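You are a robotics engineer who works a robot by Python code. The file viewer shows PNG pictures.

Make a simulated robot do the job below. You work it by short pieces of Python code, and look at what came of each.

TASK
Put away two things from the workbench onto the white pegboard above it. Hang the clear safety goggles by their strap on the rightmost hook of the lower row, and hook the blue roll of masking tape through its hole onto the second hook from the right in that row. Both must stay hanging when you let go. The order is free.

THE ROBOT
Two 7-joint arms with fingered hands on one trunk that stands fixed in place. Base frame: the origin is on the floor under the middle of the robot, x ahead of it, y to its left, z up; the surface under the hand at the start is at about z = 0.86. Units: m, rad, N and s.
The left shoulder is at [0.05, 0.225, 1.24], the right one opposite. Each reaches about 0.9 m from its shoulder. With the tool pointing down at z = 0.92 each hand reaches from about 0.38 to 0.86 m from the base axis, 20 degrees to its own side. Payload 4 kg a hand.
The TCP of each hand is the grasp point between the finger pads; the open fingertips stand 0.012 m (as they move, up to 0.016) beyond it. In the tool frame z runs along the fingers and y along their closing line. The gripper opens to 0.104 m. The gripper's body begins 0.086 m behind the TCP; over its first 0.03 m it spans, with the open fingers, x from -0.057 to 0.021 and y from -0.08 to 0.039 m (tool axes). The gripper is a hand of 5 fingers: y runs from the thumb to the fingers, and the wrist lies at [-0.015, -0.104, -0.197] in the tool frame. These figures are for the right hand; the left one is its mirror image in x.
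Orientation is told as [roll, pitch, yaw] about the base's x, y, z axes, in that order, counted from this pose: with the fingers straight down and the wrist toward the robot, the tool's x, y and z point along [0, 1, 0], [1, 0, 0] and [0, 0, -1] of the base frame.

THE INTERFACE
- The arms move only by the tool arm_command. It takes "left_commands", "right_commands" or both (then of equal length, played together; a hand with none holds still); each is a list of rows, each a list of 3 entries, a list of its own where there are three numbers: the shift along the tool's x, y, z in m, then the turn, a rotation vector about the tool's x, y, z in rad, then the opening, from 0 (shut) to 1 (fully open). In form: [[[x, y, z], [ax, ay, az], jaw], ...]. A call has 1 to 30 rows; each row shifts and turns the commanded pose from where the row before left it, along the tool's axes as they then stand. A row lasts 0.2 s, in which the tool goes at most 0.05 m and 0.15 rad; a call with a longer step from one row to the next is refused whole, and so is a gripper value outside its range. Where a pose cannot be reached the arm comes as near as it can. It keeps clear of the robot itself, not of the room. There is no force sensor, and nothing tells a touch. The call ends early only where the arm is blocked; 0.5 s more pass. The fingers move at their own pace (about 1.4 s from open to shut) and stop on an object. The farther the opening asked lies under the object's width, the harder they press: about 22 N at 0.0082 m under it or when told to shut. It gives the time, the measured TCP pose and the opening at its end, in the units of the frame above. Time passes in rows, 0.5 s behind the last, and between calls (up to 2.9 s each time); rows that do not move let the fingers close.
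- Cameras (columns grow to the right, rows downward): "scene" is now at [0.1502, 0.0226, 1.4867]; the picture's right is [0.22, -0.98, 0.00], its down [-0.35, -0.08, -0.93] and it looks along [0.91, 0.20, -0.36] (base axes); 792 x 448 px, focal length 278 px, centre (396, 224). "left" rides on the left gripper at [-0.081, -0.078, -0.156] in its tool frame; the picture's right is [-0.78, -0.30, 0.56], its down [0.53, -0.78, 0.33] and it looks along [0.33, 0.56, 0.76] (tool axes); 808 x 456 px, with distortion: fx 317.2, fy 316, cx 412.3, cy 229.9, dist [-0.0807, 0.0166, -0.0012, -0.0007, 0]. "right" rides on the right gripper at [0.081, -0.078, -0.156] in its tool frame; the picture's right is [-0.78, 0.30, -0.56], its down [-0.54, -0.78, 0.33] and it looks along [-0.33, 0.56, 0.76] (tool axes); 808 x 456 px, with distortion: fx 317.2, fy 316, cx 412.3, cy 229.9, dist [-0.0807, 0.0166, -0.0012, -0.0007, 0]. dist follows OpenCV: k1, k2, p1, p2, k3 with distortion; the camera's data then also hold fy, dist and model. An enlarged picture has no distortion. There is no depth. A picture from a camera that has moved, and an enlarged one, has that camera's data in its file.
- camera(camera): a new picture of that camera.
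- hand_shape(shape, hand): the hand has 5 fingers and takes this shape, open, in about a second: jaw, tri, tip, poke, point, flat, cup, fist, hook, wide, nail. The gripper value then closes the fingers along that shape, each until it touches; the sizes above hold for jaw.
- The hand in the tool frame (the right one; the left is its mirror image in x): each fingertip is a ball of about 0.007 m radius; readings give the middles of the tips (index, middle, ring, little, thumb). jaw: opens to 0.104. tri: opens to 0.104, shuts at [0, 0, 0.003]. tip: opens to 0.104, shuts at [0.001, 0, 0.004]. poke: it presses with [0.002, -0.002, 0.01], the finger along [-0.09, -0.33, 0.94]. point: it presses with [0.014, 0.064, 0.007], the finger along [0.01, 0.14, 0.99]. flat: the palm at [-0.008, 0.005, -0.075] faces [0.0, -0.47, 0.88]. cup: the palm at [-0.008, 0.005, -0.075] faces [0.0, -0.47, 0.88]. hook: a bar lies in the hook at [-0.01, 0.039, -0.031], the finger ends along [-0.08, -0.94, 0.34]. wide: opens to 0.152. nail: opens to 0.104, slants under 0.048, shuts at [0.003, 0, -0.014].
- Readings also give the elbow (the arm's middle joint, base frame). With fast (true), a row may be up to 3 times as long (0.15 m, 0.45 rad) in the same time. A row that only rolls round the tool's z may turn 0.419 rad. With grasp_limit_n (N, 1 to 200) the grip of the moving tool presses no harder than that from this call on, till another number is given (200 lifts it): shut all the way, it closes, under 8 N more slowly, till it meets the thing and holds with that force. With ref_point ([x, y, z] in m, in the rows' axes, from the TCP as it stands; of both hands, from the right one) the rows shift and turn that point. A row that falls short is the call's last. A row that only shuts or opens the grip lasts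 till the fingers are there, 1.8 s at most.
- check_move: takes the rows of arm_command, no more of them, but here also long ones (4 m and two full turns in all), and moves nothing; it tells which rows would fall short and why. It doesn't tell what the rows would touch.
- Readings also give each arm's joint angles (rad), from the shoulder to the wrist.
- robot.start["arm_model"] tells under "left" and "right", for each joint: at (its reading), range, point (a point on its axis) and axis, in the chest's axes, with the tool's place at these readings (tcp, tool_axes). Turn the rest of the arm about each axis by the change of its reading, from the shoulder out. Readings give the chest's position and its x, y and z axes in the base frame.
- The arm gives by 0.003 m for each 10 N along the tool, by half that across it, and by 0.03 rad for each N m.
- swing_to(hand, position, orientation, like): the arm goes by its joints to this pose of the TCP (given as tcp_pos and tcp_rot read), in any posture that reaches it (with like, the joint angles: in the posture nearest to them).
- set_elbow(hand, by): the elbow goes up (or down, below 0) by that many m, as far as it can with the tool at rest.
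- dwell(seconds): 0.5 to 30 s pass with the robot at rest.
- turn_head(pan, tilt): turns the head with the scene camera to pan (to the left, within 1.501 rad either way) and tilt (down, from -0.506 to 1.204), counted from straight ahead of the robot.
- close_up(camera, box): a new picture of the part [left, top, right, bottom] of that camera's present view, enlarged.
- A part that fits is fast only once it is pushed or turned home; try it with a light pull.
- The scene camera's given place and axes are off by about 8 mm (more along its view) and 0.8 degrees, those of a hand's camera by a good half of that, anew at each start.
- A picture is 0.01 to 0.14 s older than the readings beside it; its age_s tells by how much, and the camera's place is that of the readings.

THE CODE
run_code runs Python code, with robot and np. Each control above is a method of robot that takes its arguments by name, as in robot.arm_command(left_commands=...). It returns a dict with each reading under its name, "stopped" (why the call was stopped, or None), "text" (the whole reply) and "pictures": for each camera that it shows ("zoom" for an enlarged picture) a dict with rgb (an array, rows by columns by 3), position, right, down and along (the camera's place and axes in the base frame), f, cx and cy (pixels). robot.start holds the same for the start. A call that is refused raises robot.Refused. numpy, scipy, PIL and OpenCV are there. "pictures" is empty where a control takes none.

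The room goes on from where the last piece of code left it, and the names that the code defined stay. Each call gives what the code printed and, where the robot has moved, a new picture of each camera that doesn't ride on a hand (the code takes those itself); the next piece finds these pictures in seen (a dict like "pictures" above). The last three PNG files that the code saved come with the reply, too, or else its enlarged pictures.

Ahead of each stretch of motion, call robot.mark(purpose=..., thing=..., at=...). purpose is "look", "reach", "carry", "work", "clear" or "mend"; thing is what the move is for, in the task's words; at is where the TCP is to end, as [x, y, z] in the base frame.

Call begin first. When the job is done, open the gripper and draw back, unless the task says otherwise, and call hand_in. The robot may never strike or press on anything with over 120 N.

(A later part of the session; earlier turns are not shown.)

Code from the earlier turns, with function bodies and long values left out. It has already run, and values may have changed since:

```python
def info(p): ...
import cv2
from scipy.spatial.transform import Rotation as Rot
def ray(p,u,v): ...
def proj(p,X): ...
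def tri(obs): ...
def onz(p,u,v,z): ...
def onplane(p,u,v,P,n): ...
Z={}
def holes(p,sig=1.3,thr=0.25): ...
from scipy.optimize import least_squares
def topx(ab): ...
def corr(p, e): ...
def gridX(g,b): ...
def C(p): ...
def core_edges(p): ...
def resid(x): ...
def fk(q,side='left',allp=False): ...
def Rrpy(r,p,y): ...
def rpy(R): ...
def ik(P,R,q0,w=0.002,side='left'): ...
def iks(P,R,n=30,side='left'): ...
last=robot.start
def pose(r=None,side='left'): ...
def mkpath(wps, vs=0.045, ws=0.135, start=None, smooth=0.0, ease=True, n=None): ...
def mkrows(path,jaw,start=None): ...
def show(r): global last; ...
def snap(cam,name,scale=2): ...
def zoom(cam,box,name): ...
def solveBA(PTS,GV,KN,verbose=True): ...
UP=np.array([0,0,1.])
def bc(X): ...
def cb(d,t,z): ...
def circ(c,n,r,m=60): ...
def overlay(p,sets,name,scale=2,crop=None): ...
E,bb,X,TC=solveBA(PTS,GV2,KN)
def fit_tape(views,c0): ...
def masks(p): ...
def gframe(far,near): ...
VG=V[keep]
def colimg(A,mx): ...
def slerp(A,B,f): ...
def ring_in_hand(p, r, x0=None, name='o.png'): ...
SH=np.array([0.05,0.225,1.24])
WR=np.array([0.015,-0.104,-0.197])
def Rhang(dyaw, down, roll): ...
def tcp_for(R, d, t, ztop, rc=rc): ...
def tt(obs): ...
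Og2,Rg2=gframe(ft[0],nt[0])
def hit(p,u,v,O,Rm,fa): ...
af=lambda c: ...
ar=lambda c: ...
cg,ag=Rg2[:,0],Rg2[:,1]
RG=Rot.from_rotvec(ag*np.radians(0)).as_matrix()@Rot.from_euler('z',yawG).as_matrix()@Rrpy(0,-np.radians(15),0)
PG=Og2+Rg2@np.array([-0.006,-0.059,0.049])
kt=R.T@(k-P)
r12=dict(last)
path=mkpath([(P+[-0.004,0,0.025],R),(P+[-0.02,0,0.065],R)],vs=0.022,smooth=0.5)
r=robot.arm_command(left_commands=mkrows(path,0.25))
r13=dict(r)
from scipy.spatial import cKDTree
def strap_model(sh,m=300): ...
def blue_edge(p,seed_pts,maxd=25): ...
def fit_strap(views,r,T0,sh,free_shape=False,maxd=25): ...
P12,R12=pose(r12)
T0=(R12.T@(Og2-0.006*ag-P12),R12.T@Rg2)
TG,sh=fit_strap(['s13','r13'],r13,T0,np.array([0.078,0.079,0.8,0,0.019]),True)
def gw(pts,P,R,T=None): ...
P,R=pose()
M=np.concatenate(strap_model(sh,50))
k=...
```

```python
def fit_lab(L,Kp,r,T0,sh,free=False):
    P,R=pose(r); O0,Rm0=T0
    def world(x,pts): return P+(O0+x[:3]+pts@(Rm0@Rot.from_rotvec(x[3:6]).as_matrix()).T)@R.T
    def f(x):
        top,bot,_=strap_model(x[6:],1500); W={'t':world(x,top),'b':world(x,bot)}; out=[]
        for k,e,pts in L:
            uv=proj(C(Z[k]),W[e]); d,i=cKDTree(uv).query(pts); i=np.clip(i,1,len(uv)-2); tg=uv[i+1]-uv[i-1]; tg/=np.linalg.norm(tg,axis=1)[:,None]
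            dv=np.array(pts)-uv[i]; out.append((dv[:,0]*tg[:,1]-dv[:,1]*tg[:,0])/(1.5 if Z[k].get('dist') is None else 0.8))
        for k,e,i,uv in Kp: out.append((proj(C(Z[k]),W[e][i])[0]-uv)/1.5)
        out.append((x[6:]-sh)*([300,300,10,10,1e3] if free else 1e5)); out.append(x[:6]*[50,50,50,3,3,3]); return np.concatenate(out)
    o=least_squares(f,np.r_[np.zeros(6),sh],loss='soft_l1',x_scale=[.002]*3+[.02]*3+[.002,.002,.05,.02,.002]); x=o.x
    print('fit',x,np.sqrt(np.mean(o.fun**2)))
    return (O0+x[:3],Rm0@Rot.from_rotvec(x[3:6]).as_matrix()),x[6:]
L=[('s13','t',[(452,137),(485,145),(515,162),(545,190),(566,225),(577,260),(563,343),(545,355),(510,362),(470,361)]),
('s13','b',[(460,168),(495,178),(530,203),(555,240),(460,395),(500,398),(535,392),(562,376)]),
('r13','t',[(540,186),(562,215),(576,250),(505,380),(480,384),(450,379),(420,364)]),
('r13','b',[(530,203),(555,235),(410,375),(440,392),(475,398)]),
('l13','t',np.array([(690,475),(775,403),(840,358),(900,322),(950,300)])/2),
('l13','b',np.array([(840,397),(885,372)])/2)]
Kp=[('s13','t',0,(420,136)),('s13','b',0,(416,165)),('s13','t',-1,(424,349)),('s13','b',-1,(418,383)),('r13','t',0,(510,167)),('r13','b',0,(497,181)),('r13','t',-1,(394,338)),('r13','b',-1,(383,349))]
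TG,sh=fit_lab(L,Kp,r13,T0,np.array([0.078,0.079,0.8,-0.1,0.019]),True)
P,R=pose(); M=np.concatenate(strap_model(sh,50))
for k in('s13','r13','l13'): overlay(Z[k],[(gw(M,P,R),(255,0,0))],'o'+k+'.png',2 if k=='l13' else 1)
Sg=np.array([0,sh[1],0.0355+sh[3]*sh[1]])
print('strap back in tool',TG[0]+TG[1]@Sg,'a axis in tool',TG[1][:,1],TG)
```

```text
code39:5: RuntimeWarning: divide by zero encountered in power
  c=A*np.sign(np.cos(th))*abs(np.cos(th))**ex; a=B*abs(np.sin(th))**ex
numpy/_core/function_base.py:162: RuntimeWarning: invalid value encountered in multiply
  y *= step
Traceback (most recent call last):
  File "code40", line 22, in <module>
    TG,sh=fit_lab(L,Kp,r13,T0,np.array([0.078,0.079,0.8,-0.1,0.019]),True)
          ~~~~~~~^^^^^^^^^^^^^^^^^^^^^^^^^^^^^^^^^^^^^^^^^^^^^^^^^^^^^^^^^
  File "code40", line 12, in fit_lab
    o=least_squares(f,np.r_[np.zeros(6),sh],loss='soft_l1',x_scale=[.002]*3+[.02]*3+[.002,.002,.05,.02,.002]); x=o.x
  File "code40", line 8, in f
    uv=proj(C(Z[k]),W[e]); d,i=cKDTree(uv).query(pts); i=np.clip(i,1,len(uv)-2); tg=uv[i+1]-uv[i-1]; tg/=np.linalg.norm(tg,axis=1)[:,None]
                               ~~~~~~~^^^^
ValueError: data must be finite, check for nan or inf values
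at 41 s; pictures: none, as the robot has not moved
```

```python
def fit_lab(L,Kp,r,T0,sh,free=False):
    P,R=pose(r); O0,Rm0=T0
    def world(x,pts): return P+(O0+x[:3]+pts@(Rm0@Rot.from_rotvec(x[3:6]).as_matrix()).T)@R.T
    def f(x):
        top,bot,_=strap_model(sh+x[6:],1500); W={'t':world(x,top),'b':world(x,bot)}; out=[]
        for k,e,pts in L:
            uv=proj(C(Z[k]),W[e]); d,i=cKDTree(uv).query(pts); i=np.clip(i,1,len(uv)-2); tg=uv[i+1]-uv[i-1]; tg/=np.linalg.norm(tg,axis=1)[:,None]
            dv=np.array(pts)-uv[i]; out.append((dv[:,0]*tg[:,1]-dv[:,1]*tg[:,0])/(1.5 if Z[k].get('dist') is None else 0.8))
        for k,e,i,uv in Kp: out.append((proj(C(Z[k]),W[e][i])[0]-uv)/1.5)
        out.append(x[6:]*([300,300,10,10,1e3] if free else 1e5)); out.append(x[:6]*[50,50,50,3,3,3]); return np.concatenate(out)
    b=np.array([.03]*3+[.4]*3+[.01,.02,.25,.3,.005])
    o=least_squares(f,np.zeros(11),loss='soft_l1',bounds=(-b,b),x_scale=[.002]*3+[.02]*3+[.002,.002,.05,.02,.002]); x=o.x
    print('fit',x,np.sqrt(np.mean(o.fun**2)))
    return (O0+x[:3],Rm0@Rot.from_rotvec(x[3:6]).as_matrix()),sh+x[6:]
TG,sh=fit_lab(L,Kp,r13,T0,np.array([0.078,0.079,0.8,-0.1,0.019]),True)
P,R=pose(); M=np.concatenate(strap_model(sh,50))
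for k in('s13','r13','l13'): overlay(Z[k],[(gw(M,P,R),(255,0,0))],'o'+k+'.png',2 if k=='l13' else 1)
Sg=np.array([0,sh[1],0.0355+sh[3]*sh[1]])
print(sh,'strap back in tool',TG[0]+TG[1]@Sg,'a axis in tool',TG[1][:,1],TG)
```

```text
fit [-0.0012 -0.0063 -0.0033 -0.0727 -0.0102  0.0467  0.0013 -0.0002 -0.1568
 -0.1106  0.0011] 1.4462144388149507
[ 0.0793  0.0788  0.6432 -0.2106  0.0201] strap back in tool [-0.0071  0.1144  0.0634] a axis in tool [-0.0942  0.9417  0.3229] (array([0.0006, 0.0341, 0.0559]), array([[ 0.9954, -0.0942, -0.0163],
       [ 0.0944,  0.9417,  0.3228],
       [ 0.0151,  0.3229, -0.9463]]))
at 41 s; pictures: os13.png, or13.png, ol13.png
```

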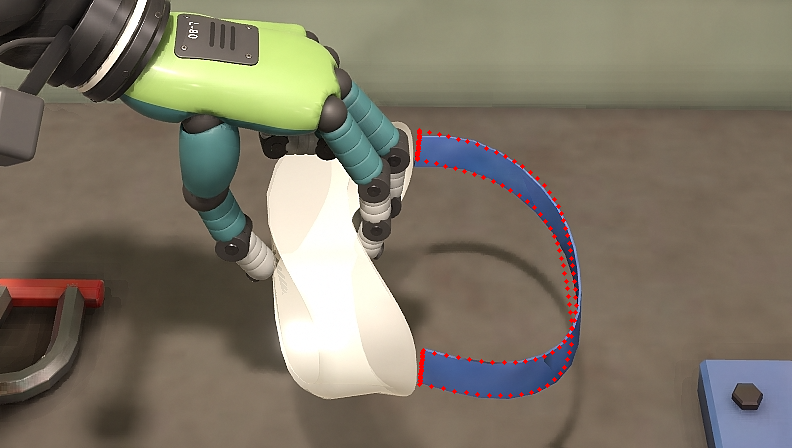

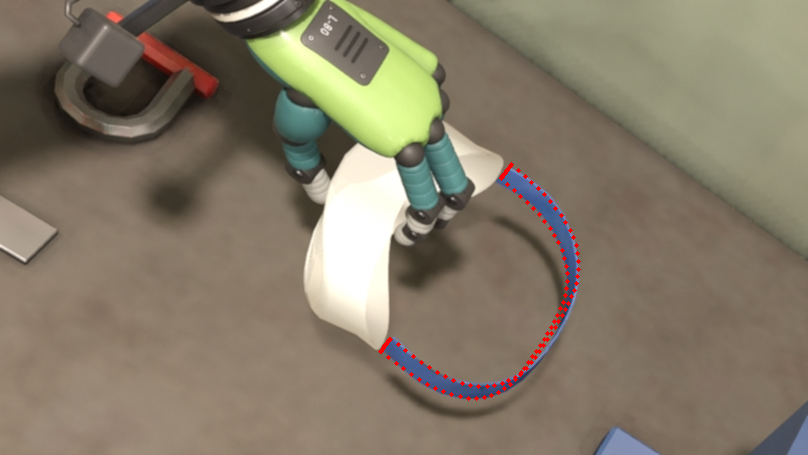

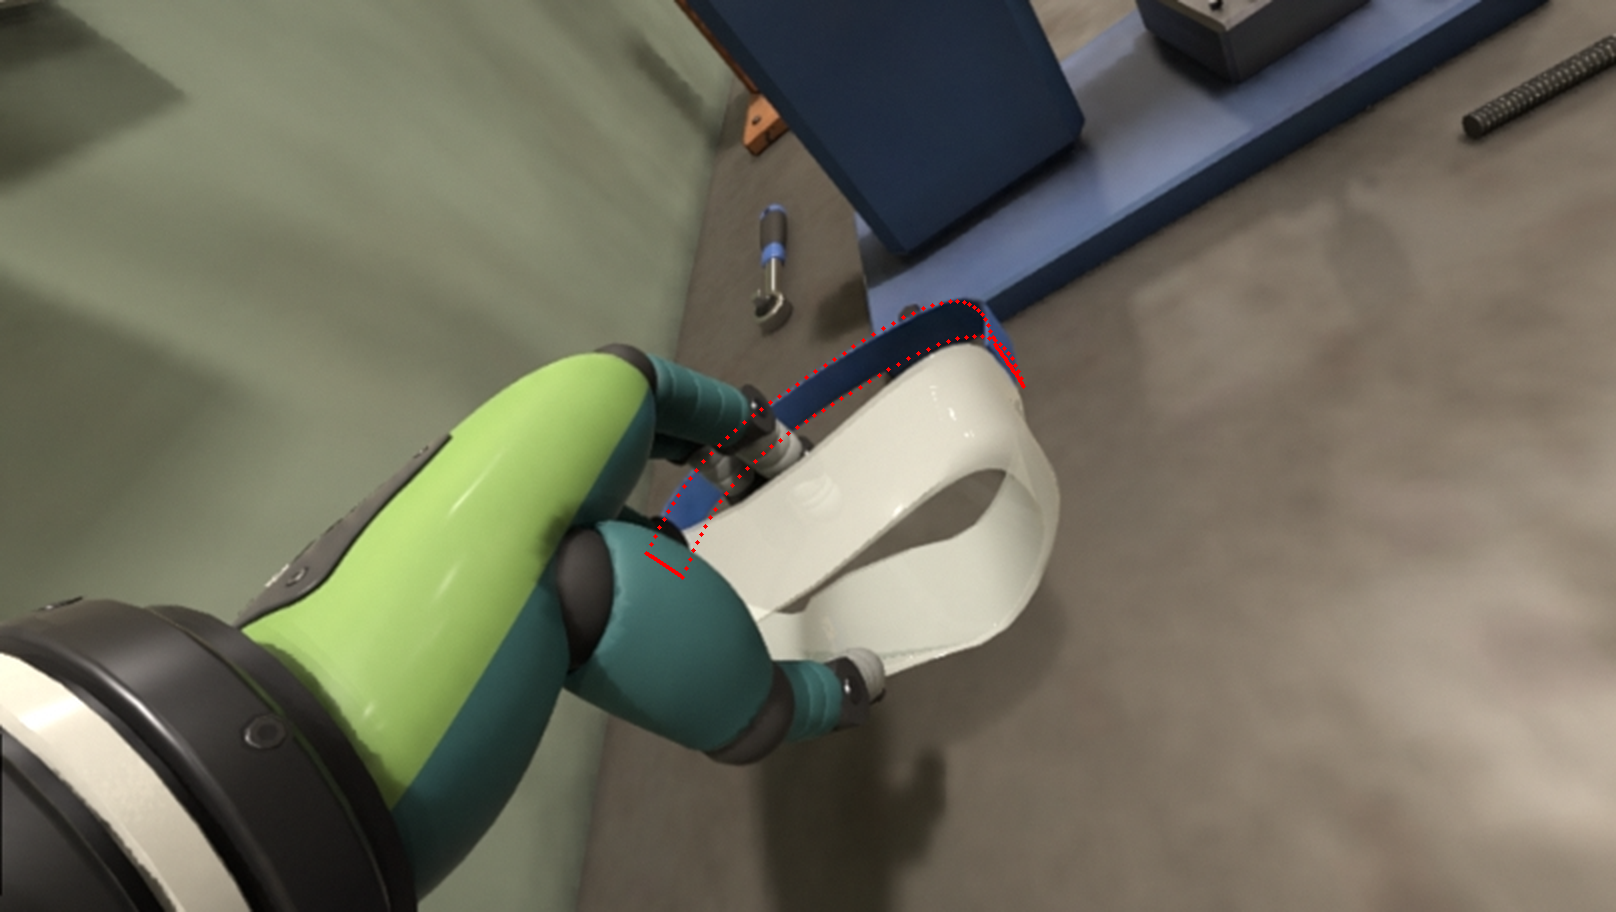

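```python
St=np.array([-0.002,0.117,0.064]); tH=-0.188
def tcpS(R,d,z,t=tH,S=None): return cb(d,t,z)-R@(St if S is None else S)
for dyaw in(-8,-12,-16,-20):
    print(dyaw,[(down,round(np.linalg.norm(tcpS(Rhang(dyaw,down,0),0.067,1.6065)+Rhang(dyaw,down,0)@WR-SH),4),round(np.linalg.norm(tcpS(Rhang(dyaw,down,0),0.074,1.634)+Rhang(dyaw,down,0)@WR-SH),4)) for down in(12,8,4,0,-4)])
body=(VG[::60]); Mt=np.concatenate([TG[0]+np.concatenate(strap_model(sh,20))@TG[1].T, T0[0]+body@T0[1].T,
   np.array([[x,y,z] for x in(-0.024,0.058) for y,z in((0.05,-0.04),(-0.06,-0.04),(0.04,-0.1),(-0.08,-0.12))]),np.array([[-0.081+dx,-0.078+dy,-0.156+dz] for dx in(-.03,.03) for dy in(-.03,.03) for dz in(-.03,.02)])])
def boxd(Q,lo_,hi_): return np.linalg.norm(np.maximum(0,np.maximum(np.array(lo_)-Q,Q-np.array(hi_))),axis=1).min()
def clear(p,r):
    Q=bc(p+Mt@r.T); pr=bc([0.742,-0.063,1.12])
    return dict(shelf=round(boxd(Q,[0,-0.085,1.39],[0.113,0.45,1.43]),3),board=round(Q[:,0].min(),3),press=round(boxd(Q,[pr[0]-0.01,pr[1]-0.1,0.86],[0.56,pr[1]+0.01,1.135]),3),tape=round(boxd(Q,[0,0,1.5],[0.09,0.13,1.63]),3))
RA=Rhang(-15,9,0); RB=Rhang(-15,1,0)
Ppre=tcpS(RA,0.135,1.636); Pin=tcpS(RA,0.074,1.634); Prest=tcpS(RB,0.067,1.6065)
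P,R=pose()
path=mkpath([(P+[-0.025,-0.005,0.07],slerp(R,RA,0.06)),(cb(0.25,-0.135,1.36),slerp(R,RA,0.85)),(Ppre,RA)],vs=0.036,ws=0.115,smooth=1.2)
q=np.array(last['left_joint angles'])
for p,r_ in path+[(Pin,RA),(Prest,RB)]:
    q,e,er=ik(p,r_,q); print(np.round(p,3),clear(p,r_),np.round(q,2),round(e,4))
c=robot.check_move(left_commands=mkrows(path+[(Pin,RA),(Prest,RB)],0.25)); print(len(path),c['text'])
```

```text
-8 [(12, np.float64(0.6506), np.float64(0.6543)), (8, np.float64(0.6548), np.float64(0.6575)), (4, np.float64(0.6614), np.float64(0.6631)), (0, np.float64(0.6702), np.float64(0.6709)), (-4, np.float64(0.681), np.float64(0.6809))]
-12 [(12, np.float64(0.644), np.float64(0.6477)), (8, np.float64(0.6487), np.float64(0.6513)), (4, np.float64(0.6556), np.float64(0.6573)), (0, np.float64(0.6649), np.float64(0.6656)), (-4, np.float64(0.6762), np.float64(0.6761))]
-16 [(12, np.float64(0.6395), np.float64(0.6431)), (8, np.float64(0.6444), np.float64(0.647)), (4, np.float64(0.6517), np.float64(0.6533)), (0, np.float64(0.6613), np.float64(0.6619)), (-4, np.float64(0.673), np.float64(0.6728))]
-20 [(12, np.float64(0.637), np.float64(0.6405)), (8, np.float64(0.6421), np.float64(0.6446)), (4, np.float64(0.6496), np.float64(0.6511)), (0, np.float64(0.6594), np.float64(0.66)), (-4, np.float64(0.6713), np.float64(0.6711))]
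[0.702 0.201 0.99 ] {'shelf': np.float64(0.302), 'board': np.float64(0.158), 'press': np.float64(0.128), 'tape': np.float64(0.411)} [ 1.69  0.57 -2.2   0.91 -0.1   0.88  1.59] 0.0
[0.694 0.196 1.022] {'shelf': np.float64(0.274), 'board': np.float64(0.165), 'press': np.float64(0.124), 'tape': np.float64(0.385)} [ 1.77  0.64 -2.21  1.07 -0.1   0.78  1.63] 0.0
[0.69  0.187 1.052] {'shelf': np.float64(0.247), 'board': np.float64(0.167), 'press': np.float64(0.115), 'tape': np.float64(0.358)} [ 1.84  0.7  -2.21  1.2  -0.1   0.67  1.66] 0.0
[0.691 0.175 1.081] {'shelf': np.float64(0.223), 'board': np.float64(0.164), 'press': np.float64(0.101), 'tape': np.float64(0.332)} [ 1.89  0.73 -2.19  1.31 -0.09  0.54  1.68] 0.0
[0.695 0.16  1.11 ] {'shelf': np.float64(0.202), 'board': np.float64(0.158), 'press': np.float64(0.085), 'tape': np.float64(0.309)} [ 1.92  0.76 -2.16  1.4  -0.08  0.4   1.69] 0.0
[0.7   0.145 1.138] {'shelf': np.float64(0.185), 'board': np.float64(0.153), 'press': np.float64(0.069), 'tape': np.float64(0.288)} [ 1.93  0.78 -2.12  1.48 -0.06  0.25  1.69] 0.0
[0.704 0.13  1.166] {'shelf': np.float64(0.172), 'board': np.float64(0.148), 'press': np.float64(0.061), 'tape': np.float64(0.27)} [ 1.93  0.79 -2.07  1.54 -0.05  0.1   1.7 ] 0.0
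[0.709 0.114 1.194] {'shelf': np.float64(0.151), 'board': np.float64(0.143), 'press': np.float64(0.074), 'tape': np.float64(0.255)} [ 1.92  0.78 -2.01  1.6  -0.05 -0.05  1.7 ] 0.0
[0.714 0.099 1.221] {'shelf': np.float64(0.115), 'board': np.float64(0.141), 'press': np.float64(0.097), 'tape': np.float64(0.242)} [ 1.9   0.77 -1.94  1.64 -0.07 -0.21  1.71] 0.0
[0.719 0.083 1.249] {'shelf': np.float64(0.083), 'board': np.float64(0.139), 'press': np.float64(0.108), 'tape': np.float64(0.214)} [ 1.89  0.74 -1.88  1.67 -0.09 -0.36  1.73] 0.0
[0.724 0.068 1.277] {'shelf': np.float64(0.056), 'board': np.float64(0.138), 'press': np.float64(0.121), 'tape': np.float64(0.188)} [ 1.88  0.69 -1.83  1.68 -0.12 -0.51  1.75] 0.0
[0.729 0.053 1.305] {'shelf': np.float64(0.042), 'board': np.float64(0.138), 'press': np.float64(0.143), 'tape': np.float64(0.166)} [ 1.87  0.63 -1.8   1.67 -0.14 -0.65  1.77] 0.0
[0.734 0.038 1.334] {'shelf': np.float64(0.038), 'board': np.float64(0.139), 'press': np.float64(0.161), 'tape': np.float64(0.148)} [ 1.87  0.56 -1.76  1.64 -0.16 -0.77  1.78] 0.0
[0.74  0.027 1.364] {'shelf': np.float64(0.04), 'board': np.float64(0.138), 'press': np.float64(0.17), 'tape': np.float64(0.135)} [ 1.88  0.5  -1.74  1.59 -0.16 -0.86  1.78] 0.0
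[0.747 0.019 1.396] {'shelf': np.float64(0.051), 'board': np.float64(0.136), 'press': np.float64(0.191), 'tape': np.float64(0.125)} [ 1.9   0.44 -1.72  1.52 -0.15 -0.9   1.77] 0.0
[0.755 0.014 1.428] {'shelf': np.float64(0.057), 'board': np.float64(0.132), 'press': np.float64(0.217), 'tape': np.float64(0.118)} [ 1.93  0.39 -1.7   1.44 -0.13 -0.92  1.76] 0.0
[0.763 0.009 1.462] {'shelf': np.float64(0.062), 'board': np.float64(0.128), 'press': np.float64(0.247), 'tape': np.float64(0.117)} [ 1.96  0.33 -1.68  1.35 -0.11 -0.91  1.75] 0.0
[0.772 0.005 1.495] {'shelf': np.float64(0.075), 'board': np.float64(0.123), 'press': np.float64(0.278), 'tape': np.float64(0.117)} [ 1.99  0.27 -1.67  1.25 -0.1  -0.9   1.74] 0.0
[0.777 0.002 1.519] {'shelf': np.float64(0.092), 'board': np.float64(0.12), 'press': np.float64(0.299), 'tape': np.float64(0.117)} [ 2.    0.22 -1.66  1.16 -0.09 -0.89  1.73] 0.0
[0.78 0.   1.53] {'shelf': np.float64(0.101), 'board': np.float64(0.119), 'press': np.float64(0.31), 'tape': np.float64(0.117)} [ 2.01  0.2  -1.65  1.12 -0.09 -0.88  1.73] 0.0
[0.84  0.013 1.528] {'shelf': np.float64(0.085), 'board': np.float64(0.058), 'press': np.float64(0.308), 'tape': np.float64(0.092)} [ 1.96  0.07 -1.66  0.76 -0.18 -0.66  1.82] 0.0
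[0.862 0.014 1.491] {'shelf': np.float64(0.045), 'board': np.float64(0.05), 'press': np.float64(0.25), 'tape': np.float64(0.093)} [ 1.87  0.01 -1.75  0.63 -0.53 -0.71  2.2 ] 0.0
20 every row is in reach
left fingertips at the last pose, as now bent (base frame): [[0.863, 0.008, 1.516], [0.864, 0.025, 1.516], [0.795, 0.044, 1.487], [0.79, 0.057, 1.486], [0.862, 0.016, 1.461]]
at 41 s; pictures: scene
```

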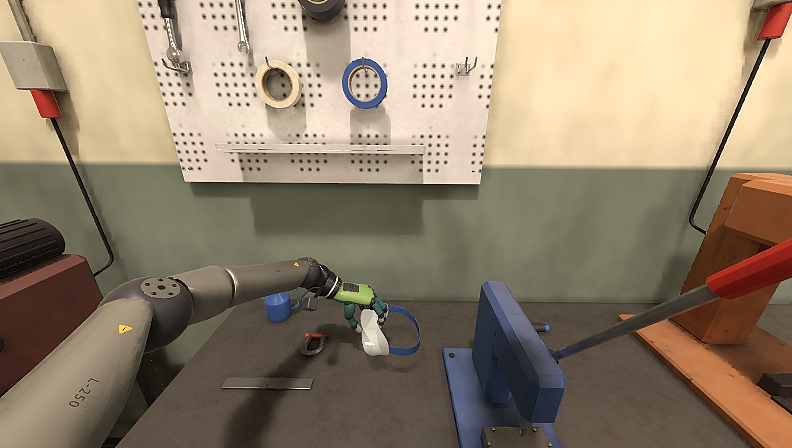

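```python
RA=Rhang(-11,6,0); RB=Rhang(-11,-3,0)
Ppre=tcpS(RA,0.135,1.636); Pin=tcpS(RA,0.074,1.634); Prest=tcpS(RB,0.067,1.6065)
P,R=pose()
path=mkpath([(P+[-0.025,-0.005,0.07],slerp(R,RA,0.06)),(cb(0.265,-0.135,1.36),slerp(R,RA,0.85)),(Ppre,RA)],vs=0.036,ws=0.115,smooth=1.2)
cl=[clear(p,r_) for p,r_ in path]; print({k:min(c_[k] for c_ in cl) for k in cl[0]})
c=robot.check_move(left_commands=mkrows(path+[(Pin,RA),(Prest,RB)],0.25)); print(len(path),c['text'])
if 'every row' in c['text']:
    robot.mark(purpose='carry',thing='clear safety goggles',at=Prest.round(3).tolist())
    r=robot.arm_command(left_commands=mkrows(path,0.25)); show(r); r14=dict(r)
    snap('left','l14'); zoom('scene',[390,20,570,150],'s14'); snap('right','r14')
```

```text
{'shelf': np.float64(0.049), 'board': np.float64(0.121), 'press': np.float64(0.061), 'tape': np.float64(0.119)}
20 every row is in reach
left fingertips at the last pose, as now bent (base frame): [[0.87, 0.004, 1.512], [0.869, 0.021, 1.512], [0.802, 0.035, 1.478], [0.795, 0.047, 1.477], [0.871, 0.012, 1.457]]
{'stopped': None, 'time_s': 45.2, 'left_tcp_pos': [0.7827, -0.0037, 1.5278], 'left_tcp_rot': [-0.035, -1.47, 0.055], 'left_grip_width': 0.0375, 'left_joint angles': [1.958, 0.154, -1.602, 1.079, -0.197, -0.962, 1.712], 'left_elbow': [0.3721, 0.2596, 1.37]}
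tips [[-0.0086, 0.0237, 0.004], [0.0093, 0.024, 0.0044], [0.0254, -0.0054, -0.065], [0.0376, -0.0062, -0.0714], [0.0007, -0.03, 0.003]]
at 45 s; pictures: scene, l14.png, s14.png, r14.png
```

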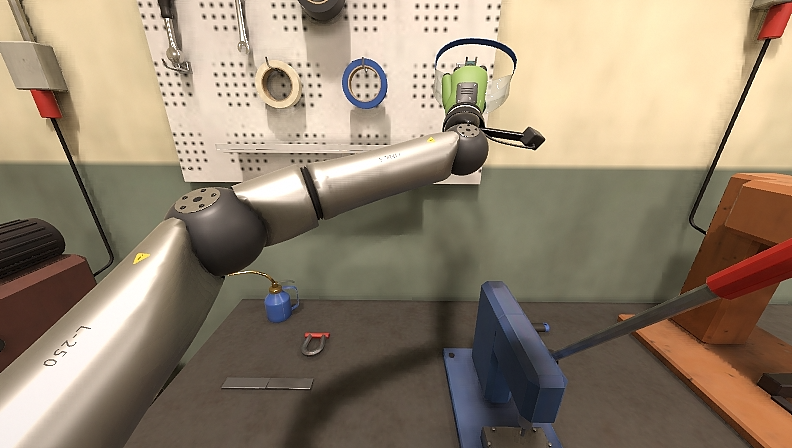

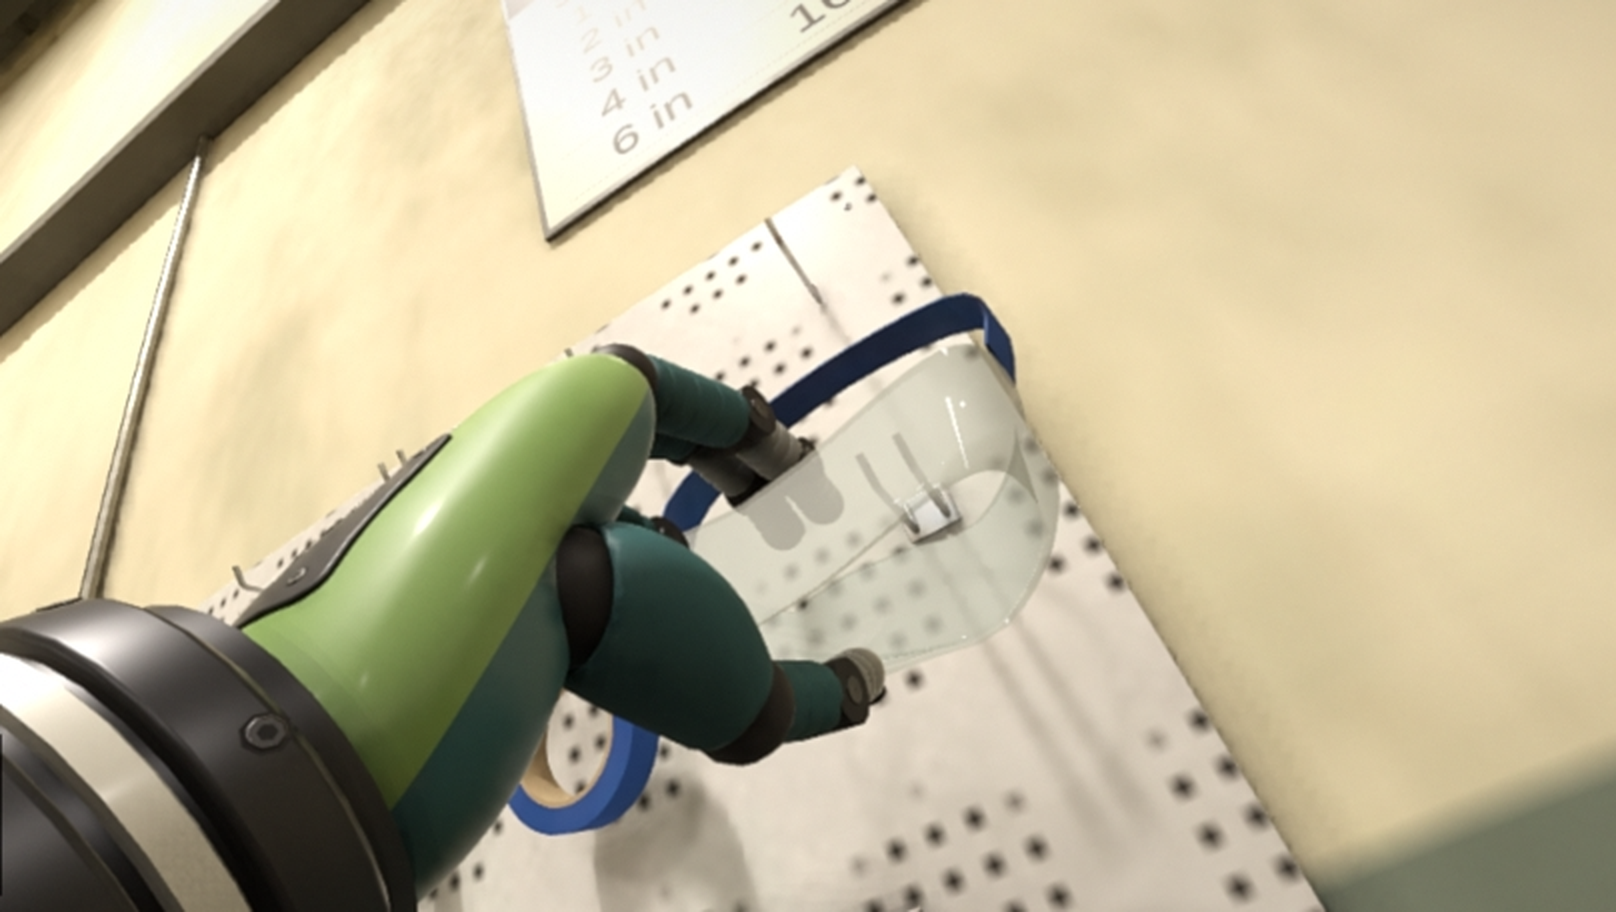

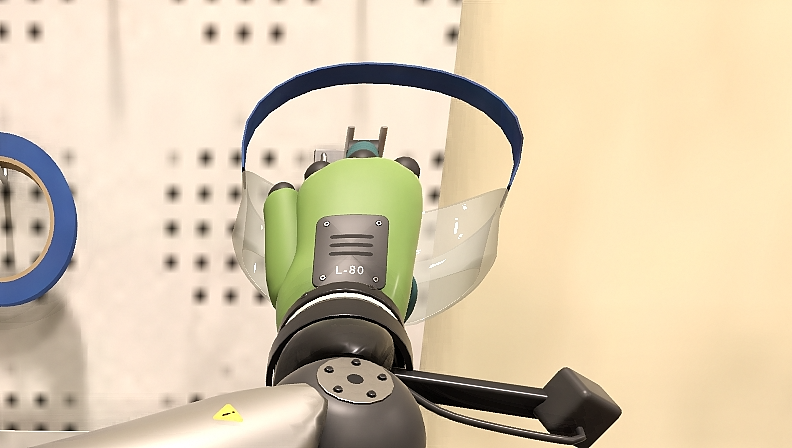

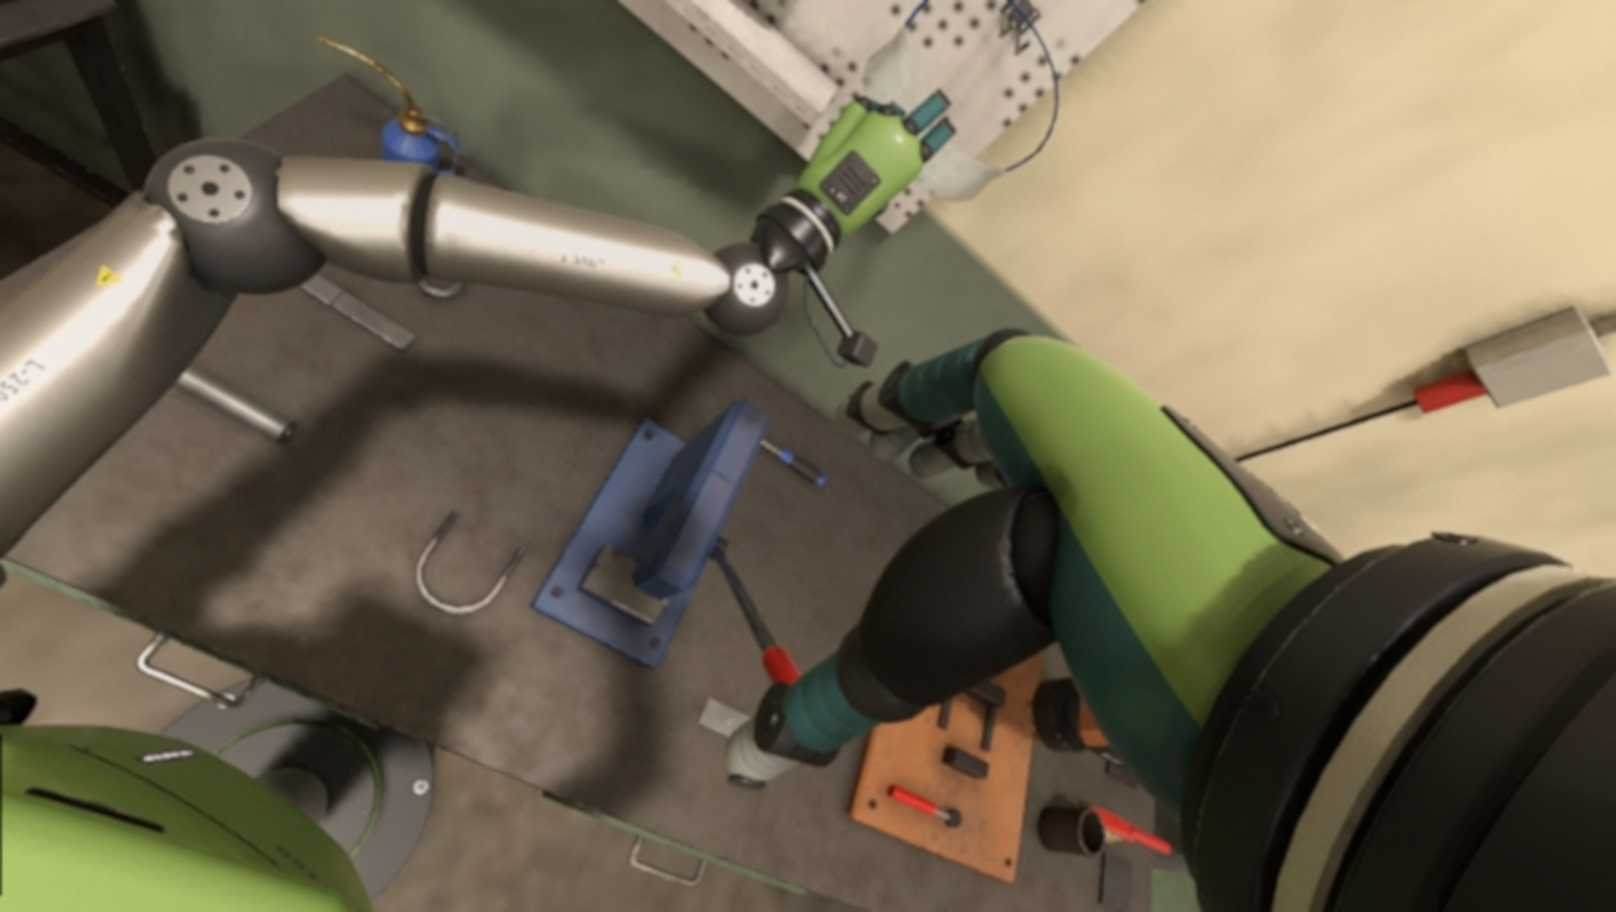

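```python
zoom('right',[420,0,600,101],'r14z'); zoom('left',[360,125,560,290],'l14z')
P,R=pose(); M=np.concatenate(strap_model(sh,50))
hk=np.array([X[k] for k in('tipL','tipR','bendL','bendR')])
for k in('s14','r14z','l14z'): overlay(Z[k],[(gw(M,P,R),(255,0,0)),(hk,(0,200,0)),([P+R@St],(255,255,0))],'o'+k+'.png',2)
print(bc(P+R@St))
```

```text
[ 0.1381 -0.1855  1.6378]
at 45 s; pictures: os14.png, or14z.png, ol14z.png
```

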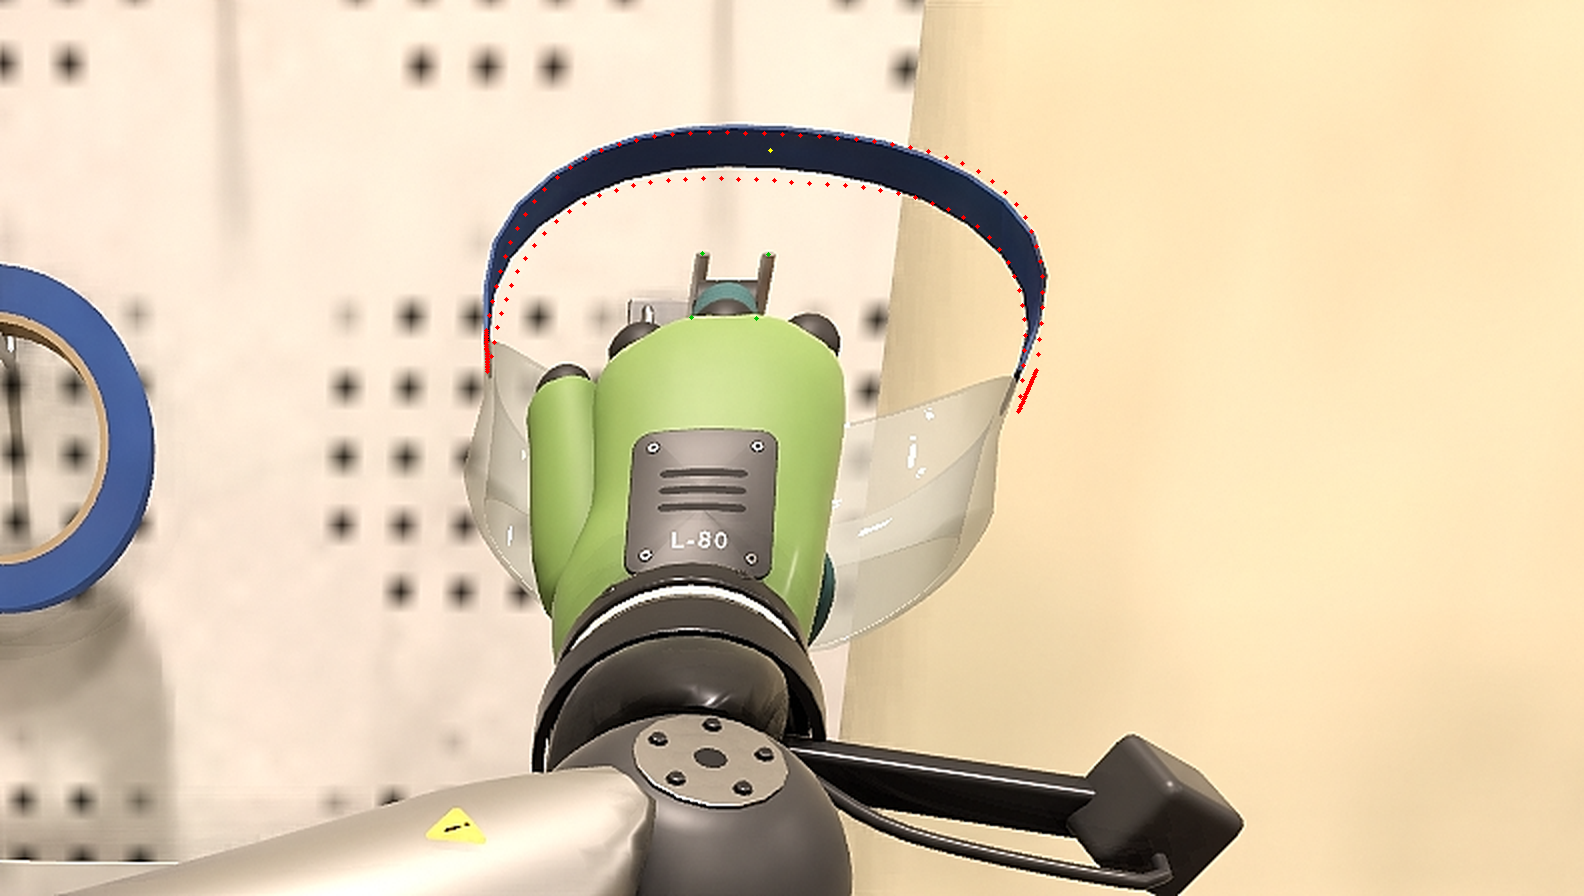

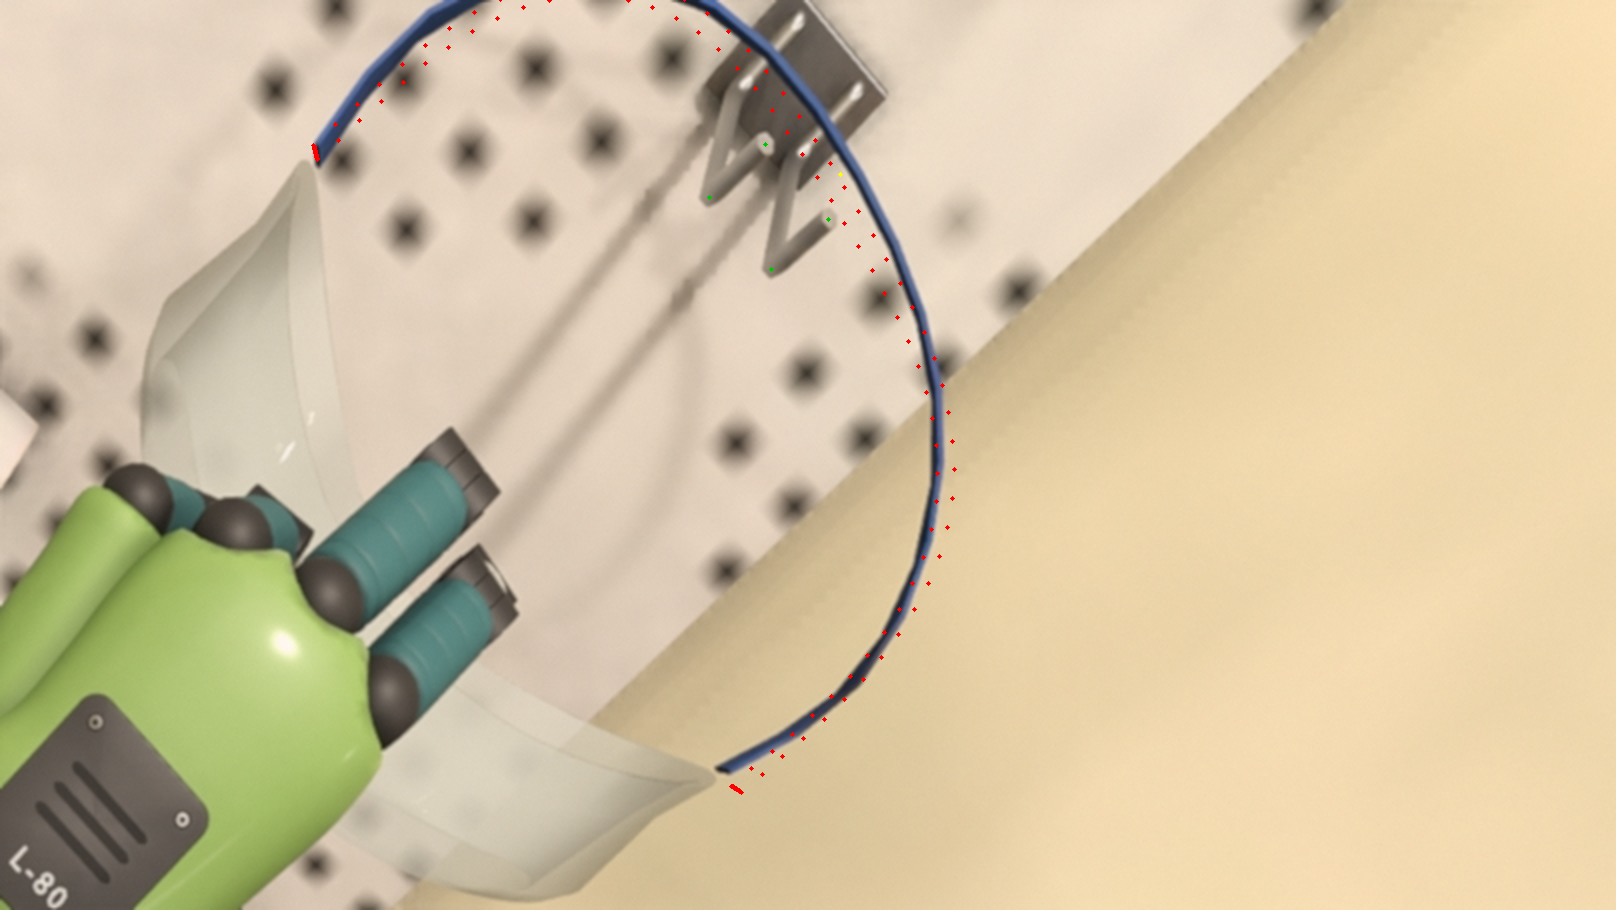

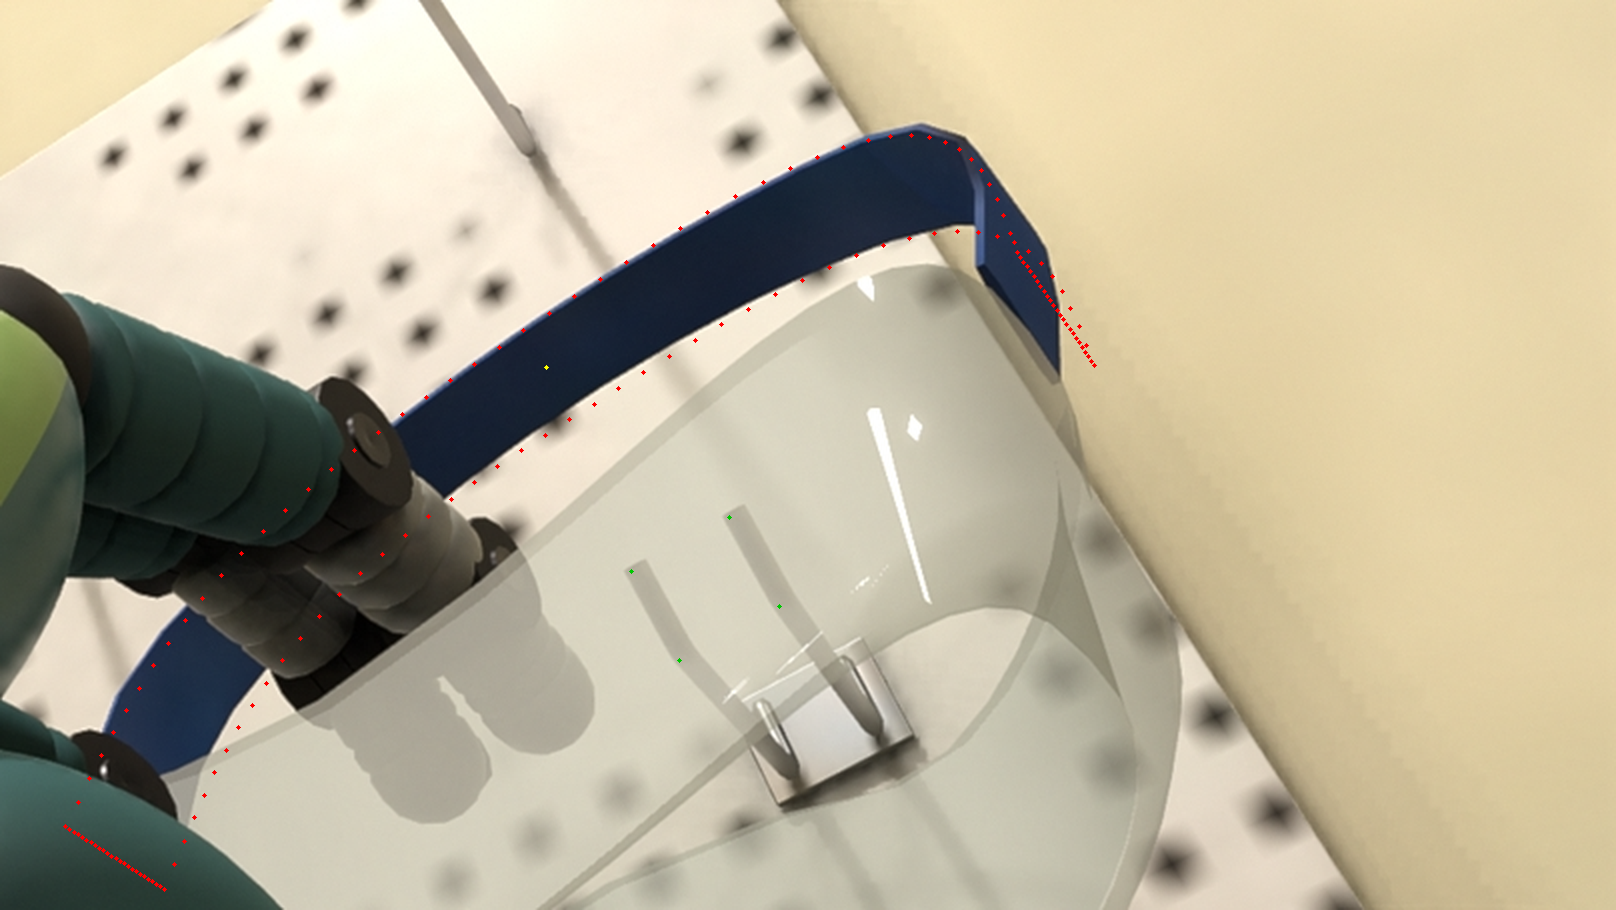

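```python
St=np.array([0.0005,0.1185,0.0655])
Pin=tcpS(RA,0.073,1.635); Prest=tcpS(RB,0.066,1.6045)
print(np.linalg.norm(Prest+RB@WR-SH))
path=mkpath([(Pin,RA),(Prest,RB)],vs=0.014,ws=0.05,smooth=0.4); rows=mkrows(path,0.25)
for p,r_ in path: print(bc(p+r_@St))
c=robot.check_move(left_commands=rows); print(c['text'])
if 'every row' in c['text']:
    robot.mark(purpose='carry',thing='clear safety goggles',at=Prest.round(3).tolist())
    r=robot.arm_command(left_commands=rows); show(r); P,R=pose(); print(bc(P+R@St))
    zoom('left',[340,125,560,290],'l15z'); zoom('scene',[410,30,530,130],'s15'); zoom('right',[430,0,580,100],'r15z')
```

```text
0.6739341053068101
[ 0.1289 -0.1839  1.6386]
[ 0.1159 -0.1849  1.6378]
[ 0.1028 -0.1858  1.6369]
[ 0.0898 -0.1868  1.6361]
[ 0.0775 -0.1877  1.6348]
[ 0.0717 -0.188   1.6294]
[ 0.0696 -0.188   1.6215]
[ 0.0678 -0.188   1.6133]
[ 0.0666 -0.188   1.6075]
[ 0.066  -0.188   1.6045]
every row is in reach
left fingertips at the last pose, as now bent (base frame): [[0.872, 0.0, 1.506], [0.872, 0.017, 1.506], [0.804, 0.032, 1.473], [0.798, 0.043, 1.472], [0.874, 0.008, 1.452]]
{'stopped': None, 'time_s': 47.6, 'left_tcp_pos': [0.8698, 0.0082, 1.483], 'left_tcp_rot': [-3.112, -1.516, 3.143], 'left_grip_width': 0.0375, 'left_joint angles': [1.801, -0.11, -1.714, 0.422, -0.681, -0.752, 2.257], 'left_elbow': [0.388, 0.1671, 1.3158]}
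tips [[-0.0091, 0.0241, 0.004], [0.0088, 0.0256, 0.0041], [0.0247, -0.0037, -0.066], [0.0376, -0.0062, -0.0714], [0.0007, -0.03, 0.003]]
[ 0.0661 -0.1863  1.6049]
at 48 s; pictures: scene, l15z.png, s15.png, r15z.png
```

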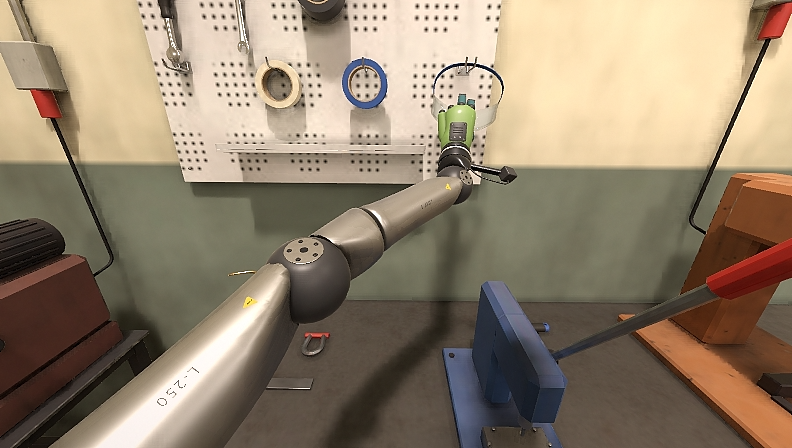

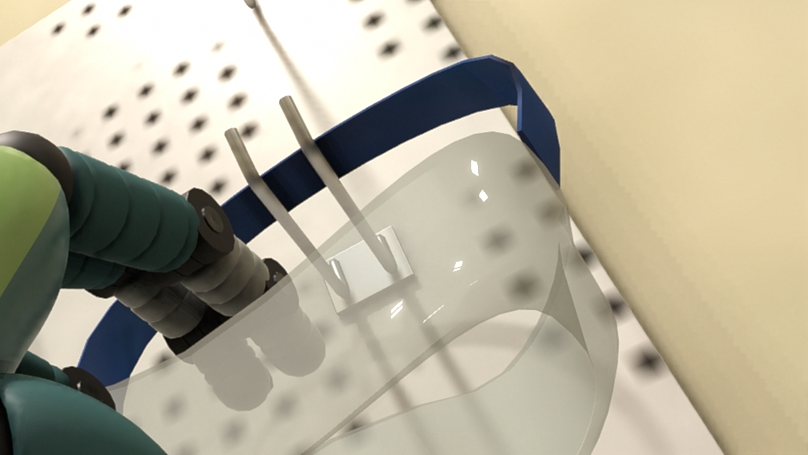

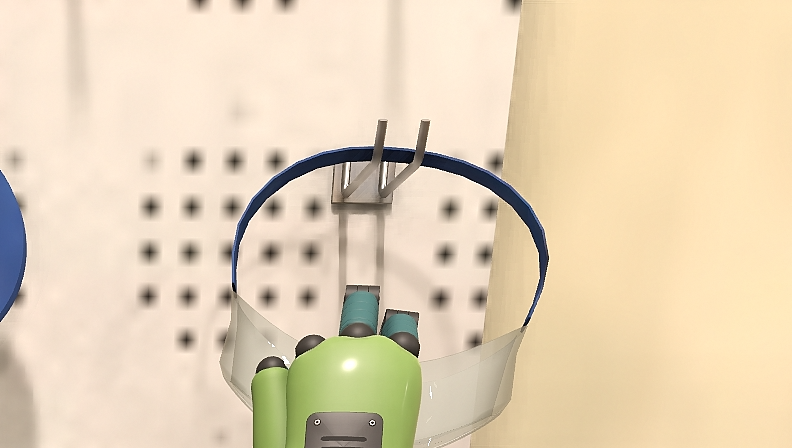

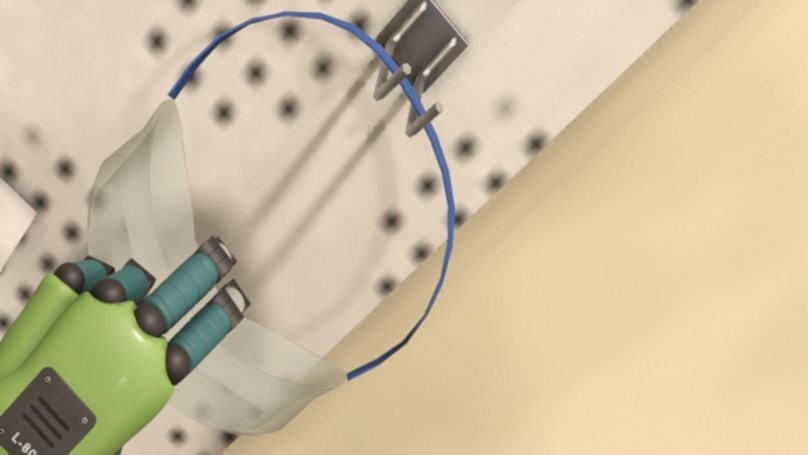

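```python
P,R=pose()
robot.mark(purpose='clear',thing='clear safety goggles',at=(P-0.003*UP).round(3).tolist())
rows=mkrows([(P-0.003*UP,R)],0.25)+[[[0,0,0],[0,0,0],float(j)] for j in(0.42,0.52,0.62,0.72,0.82,0.92,1.0)]
r=robot.arm_command(left_commands=rows); show(r)
zoom('left',[340,125,600,380],'l16z'); zoom('scene',[400,40,540,160],'s16'); zoom('right',[420,0,580,130],'r16z')
```

```text
{'stopped': None, 'time_s': 55.7, 'left_tcp_pos': [0.8694, 0.0083, 1.4795], 'left_tcp_rot': [-3.099, -1.519, 3.128], 'left_grip_width': 0.0991, 'left_joint angles': [1.798, -0.108, -1.714, 0.428, -0.682, -0.756, 2.257], 'left_elbow': [0.3882, 0.1668, 1.3158]}
tips [[-0.0087, 0.0595, 0.0032], [0.0094, 0.0592, 0.0037], [0.0251, -0.0069, -0.0553], [0.0365, -0.008, -0.0619], [-0.0004, -0.0592, 0.0022]]
at 56 s; pictures: scene, l16z.png, s16.png, r16z.png
```

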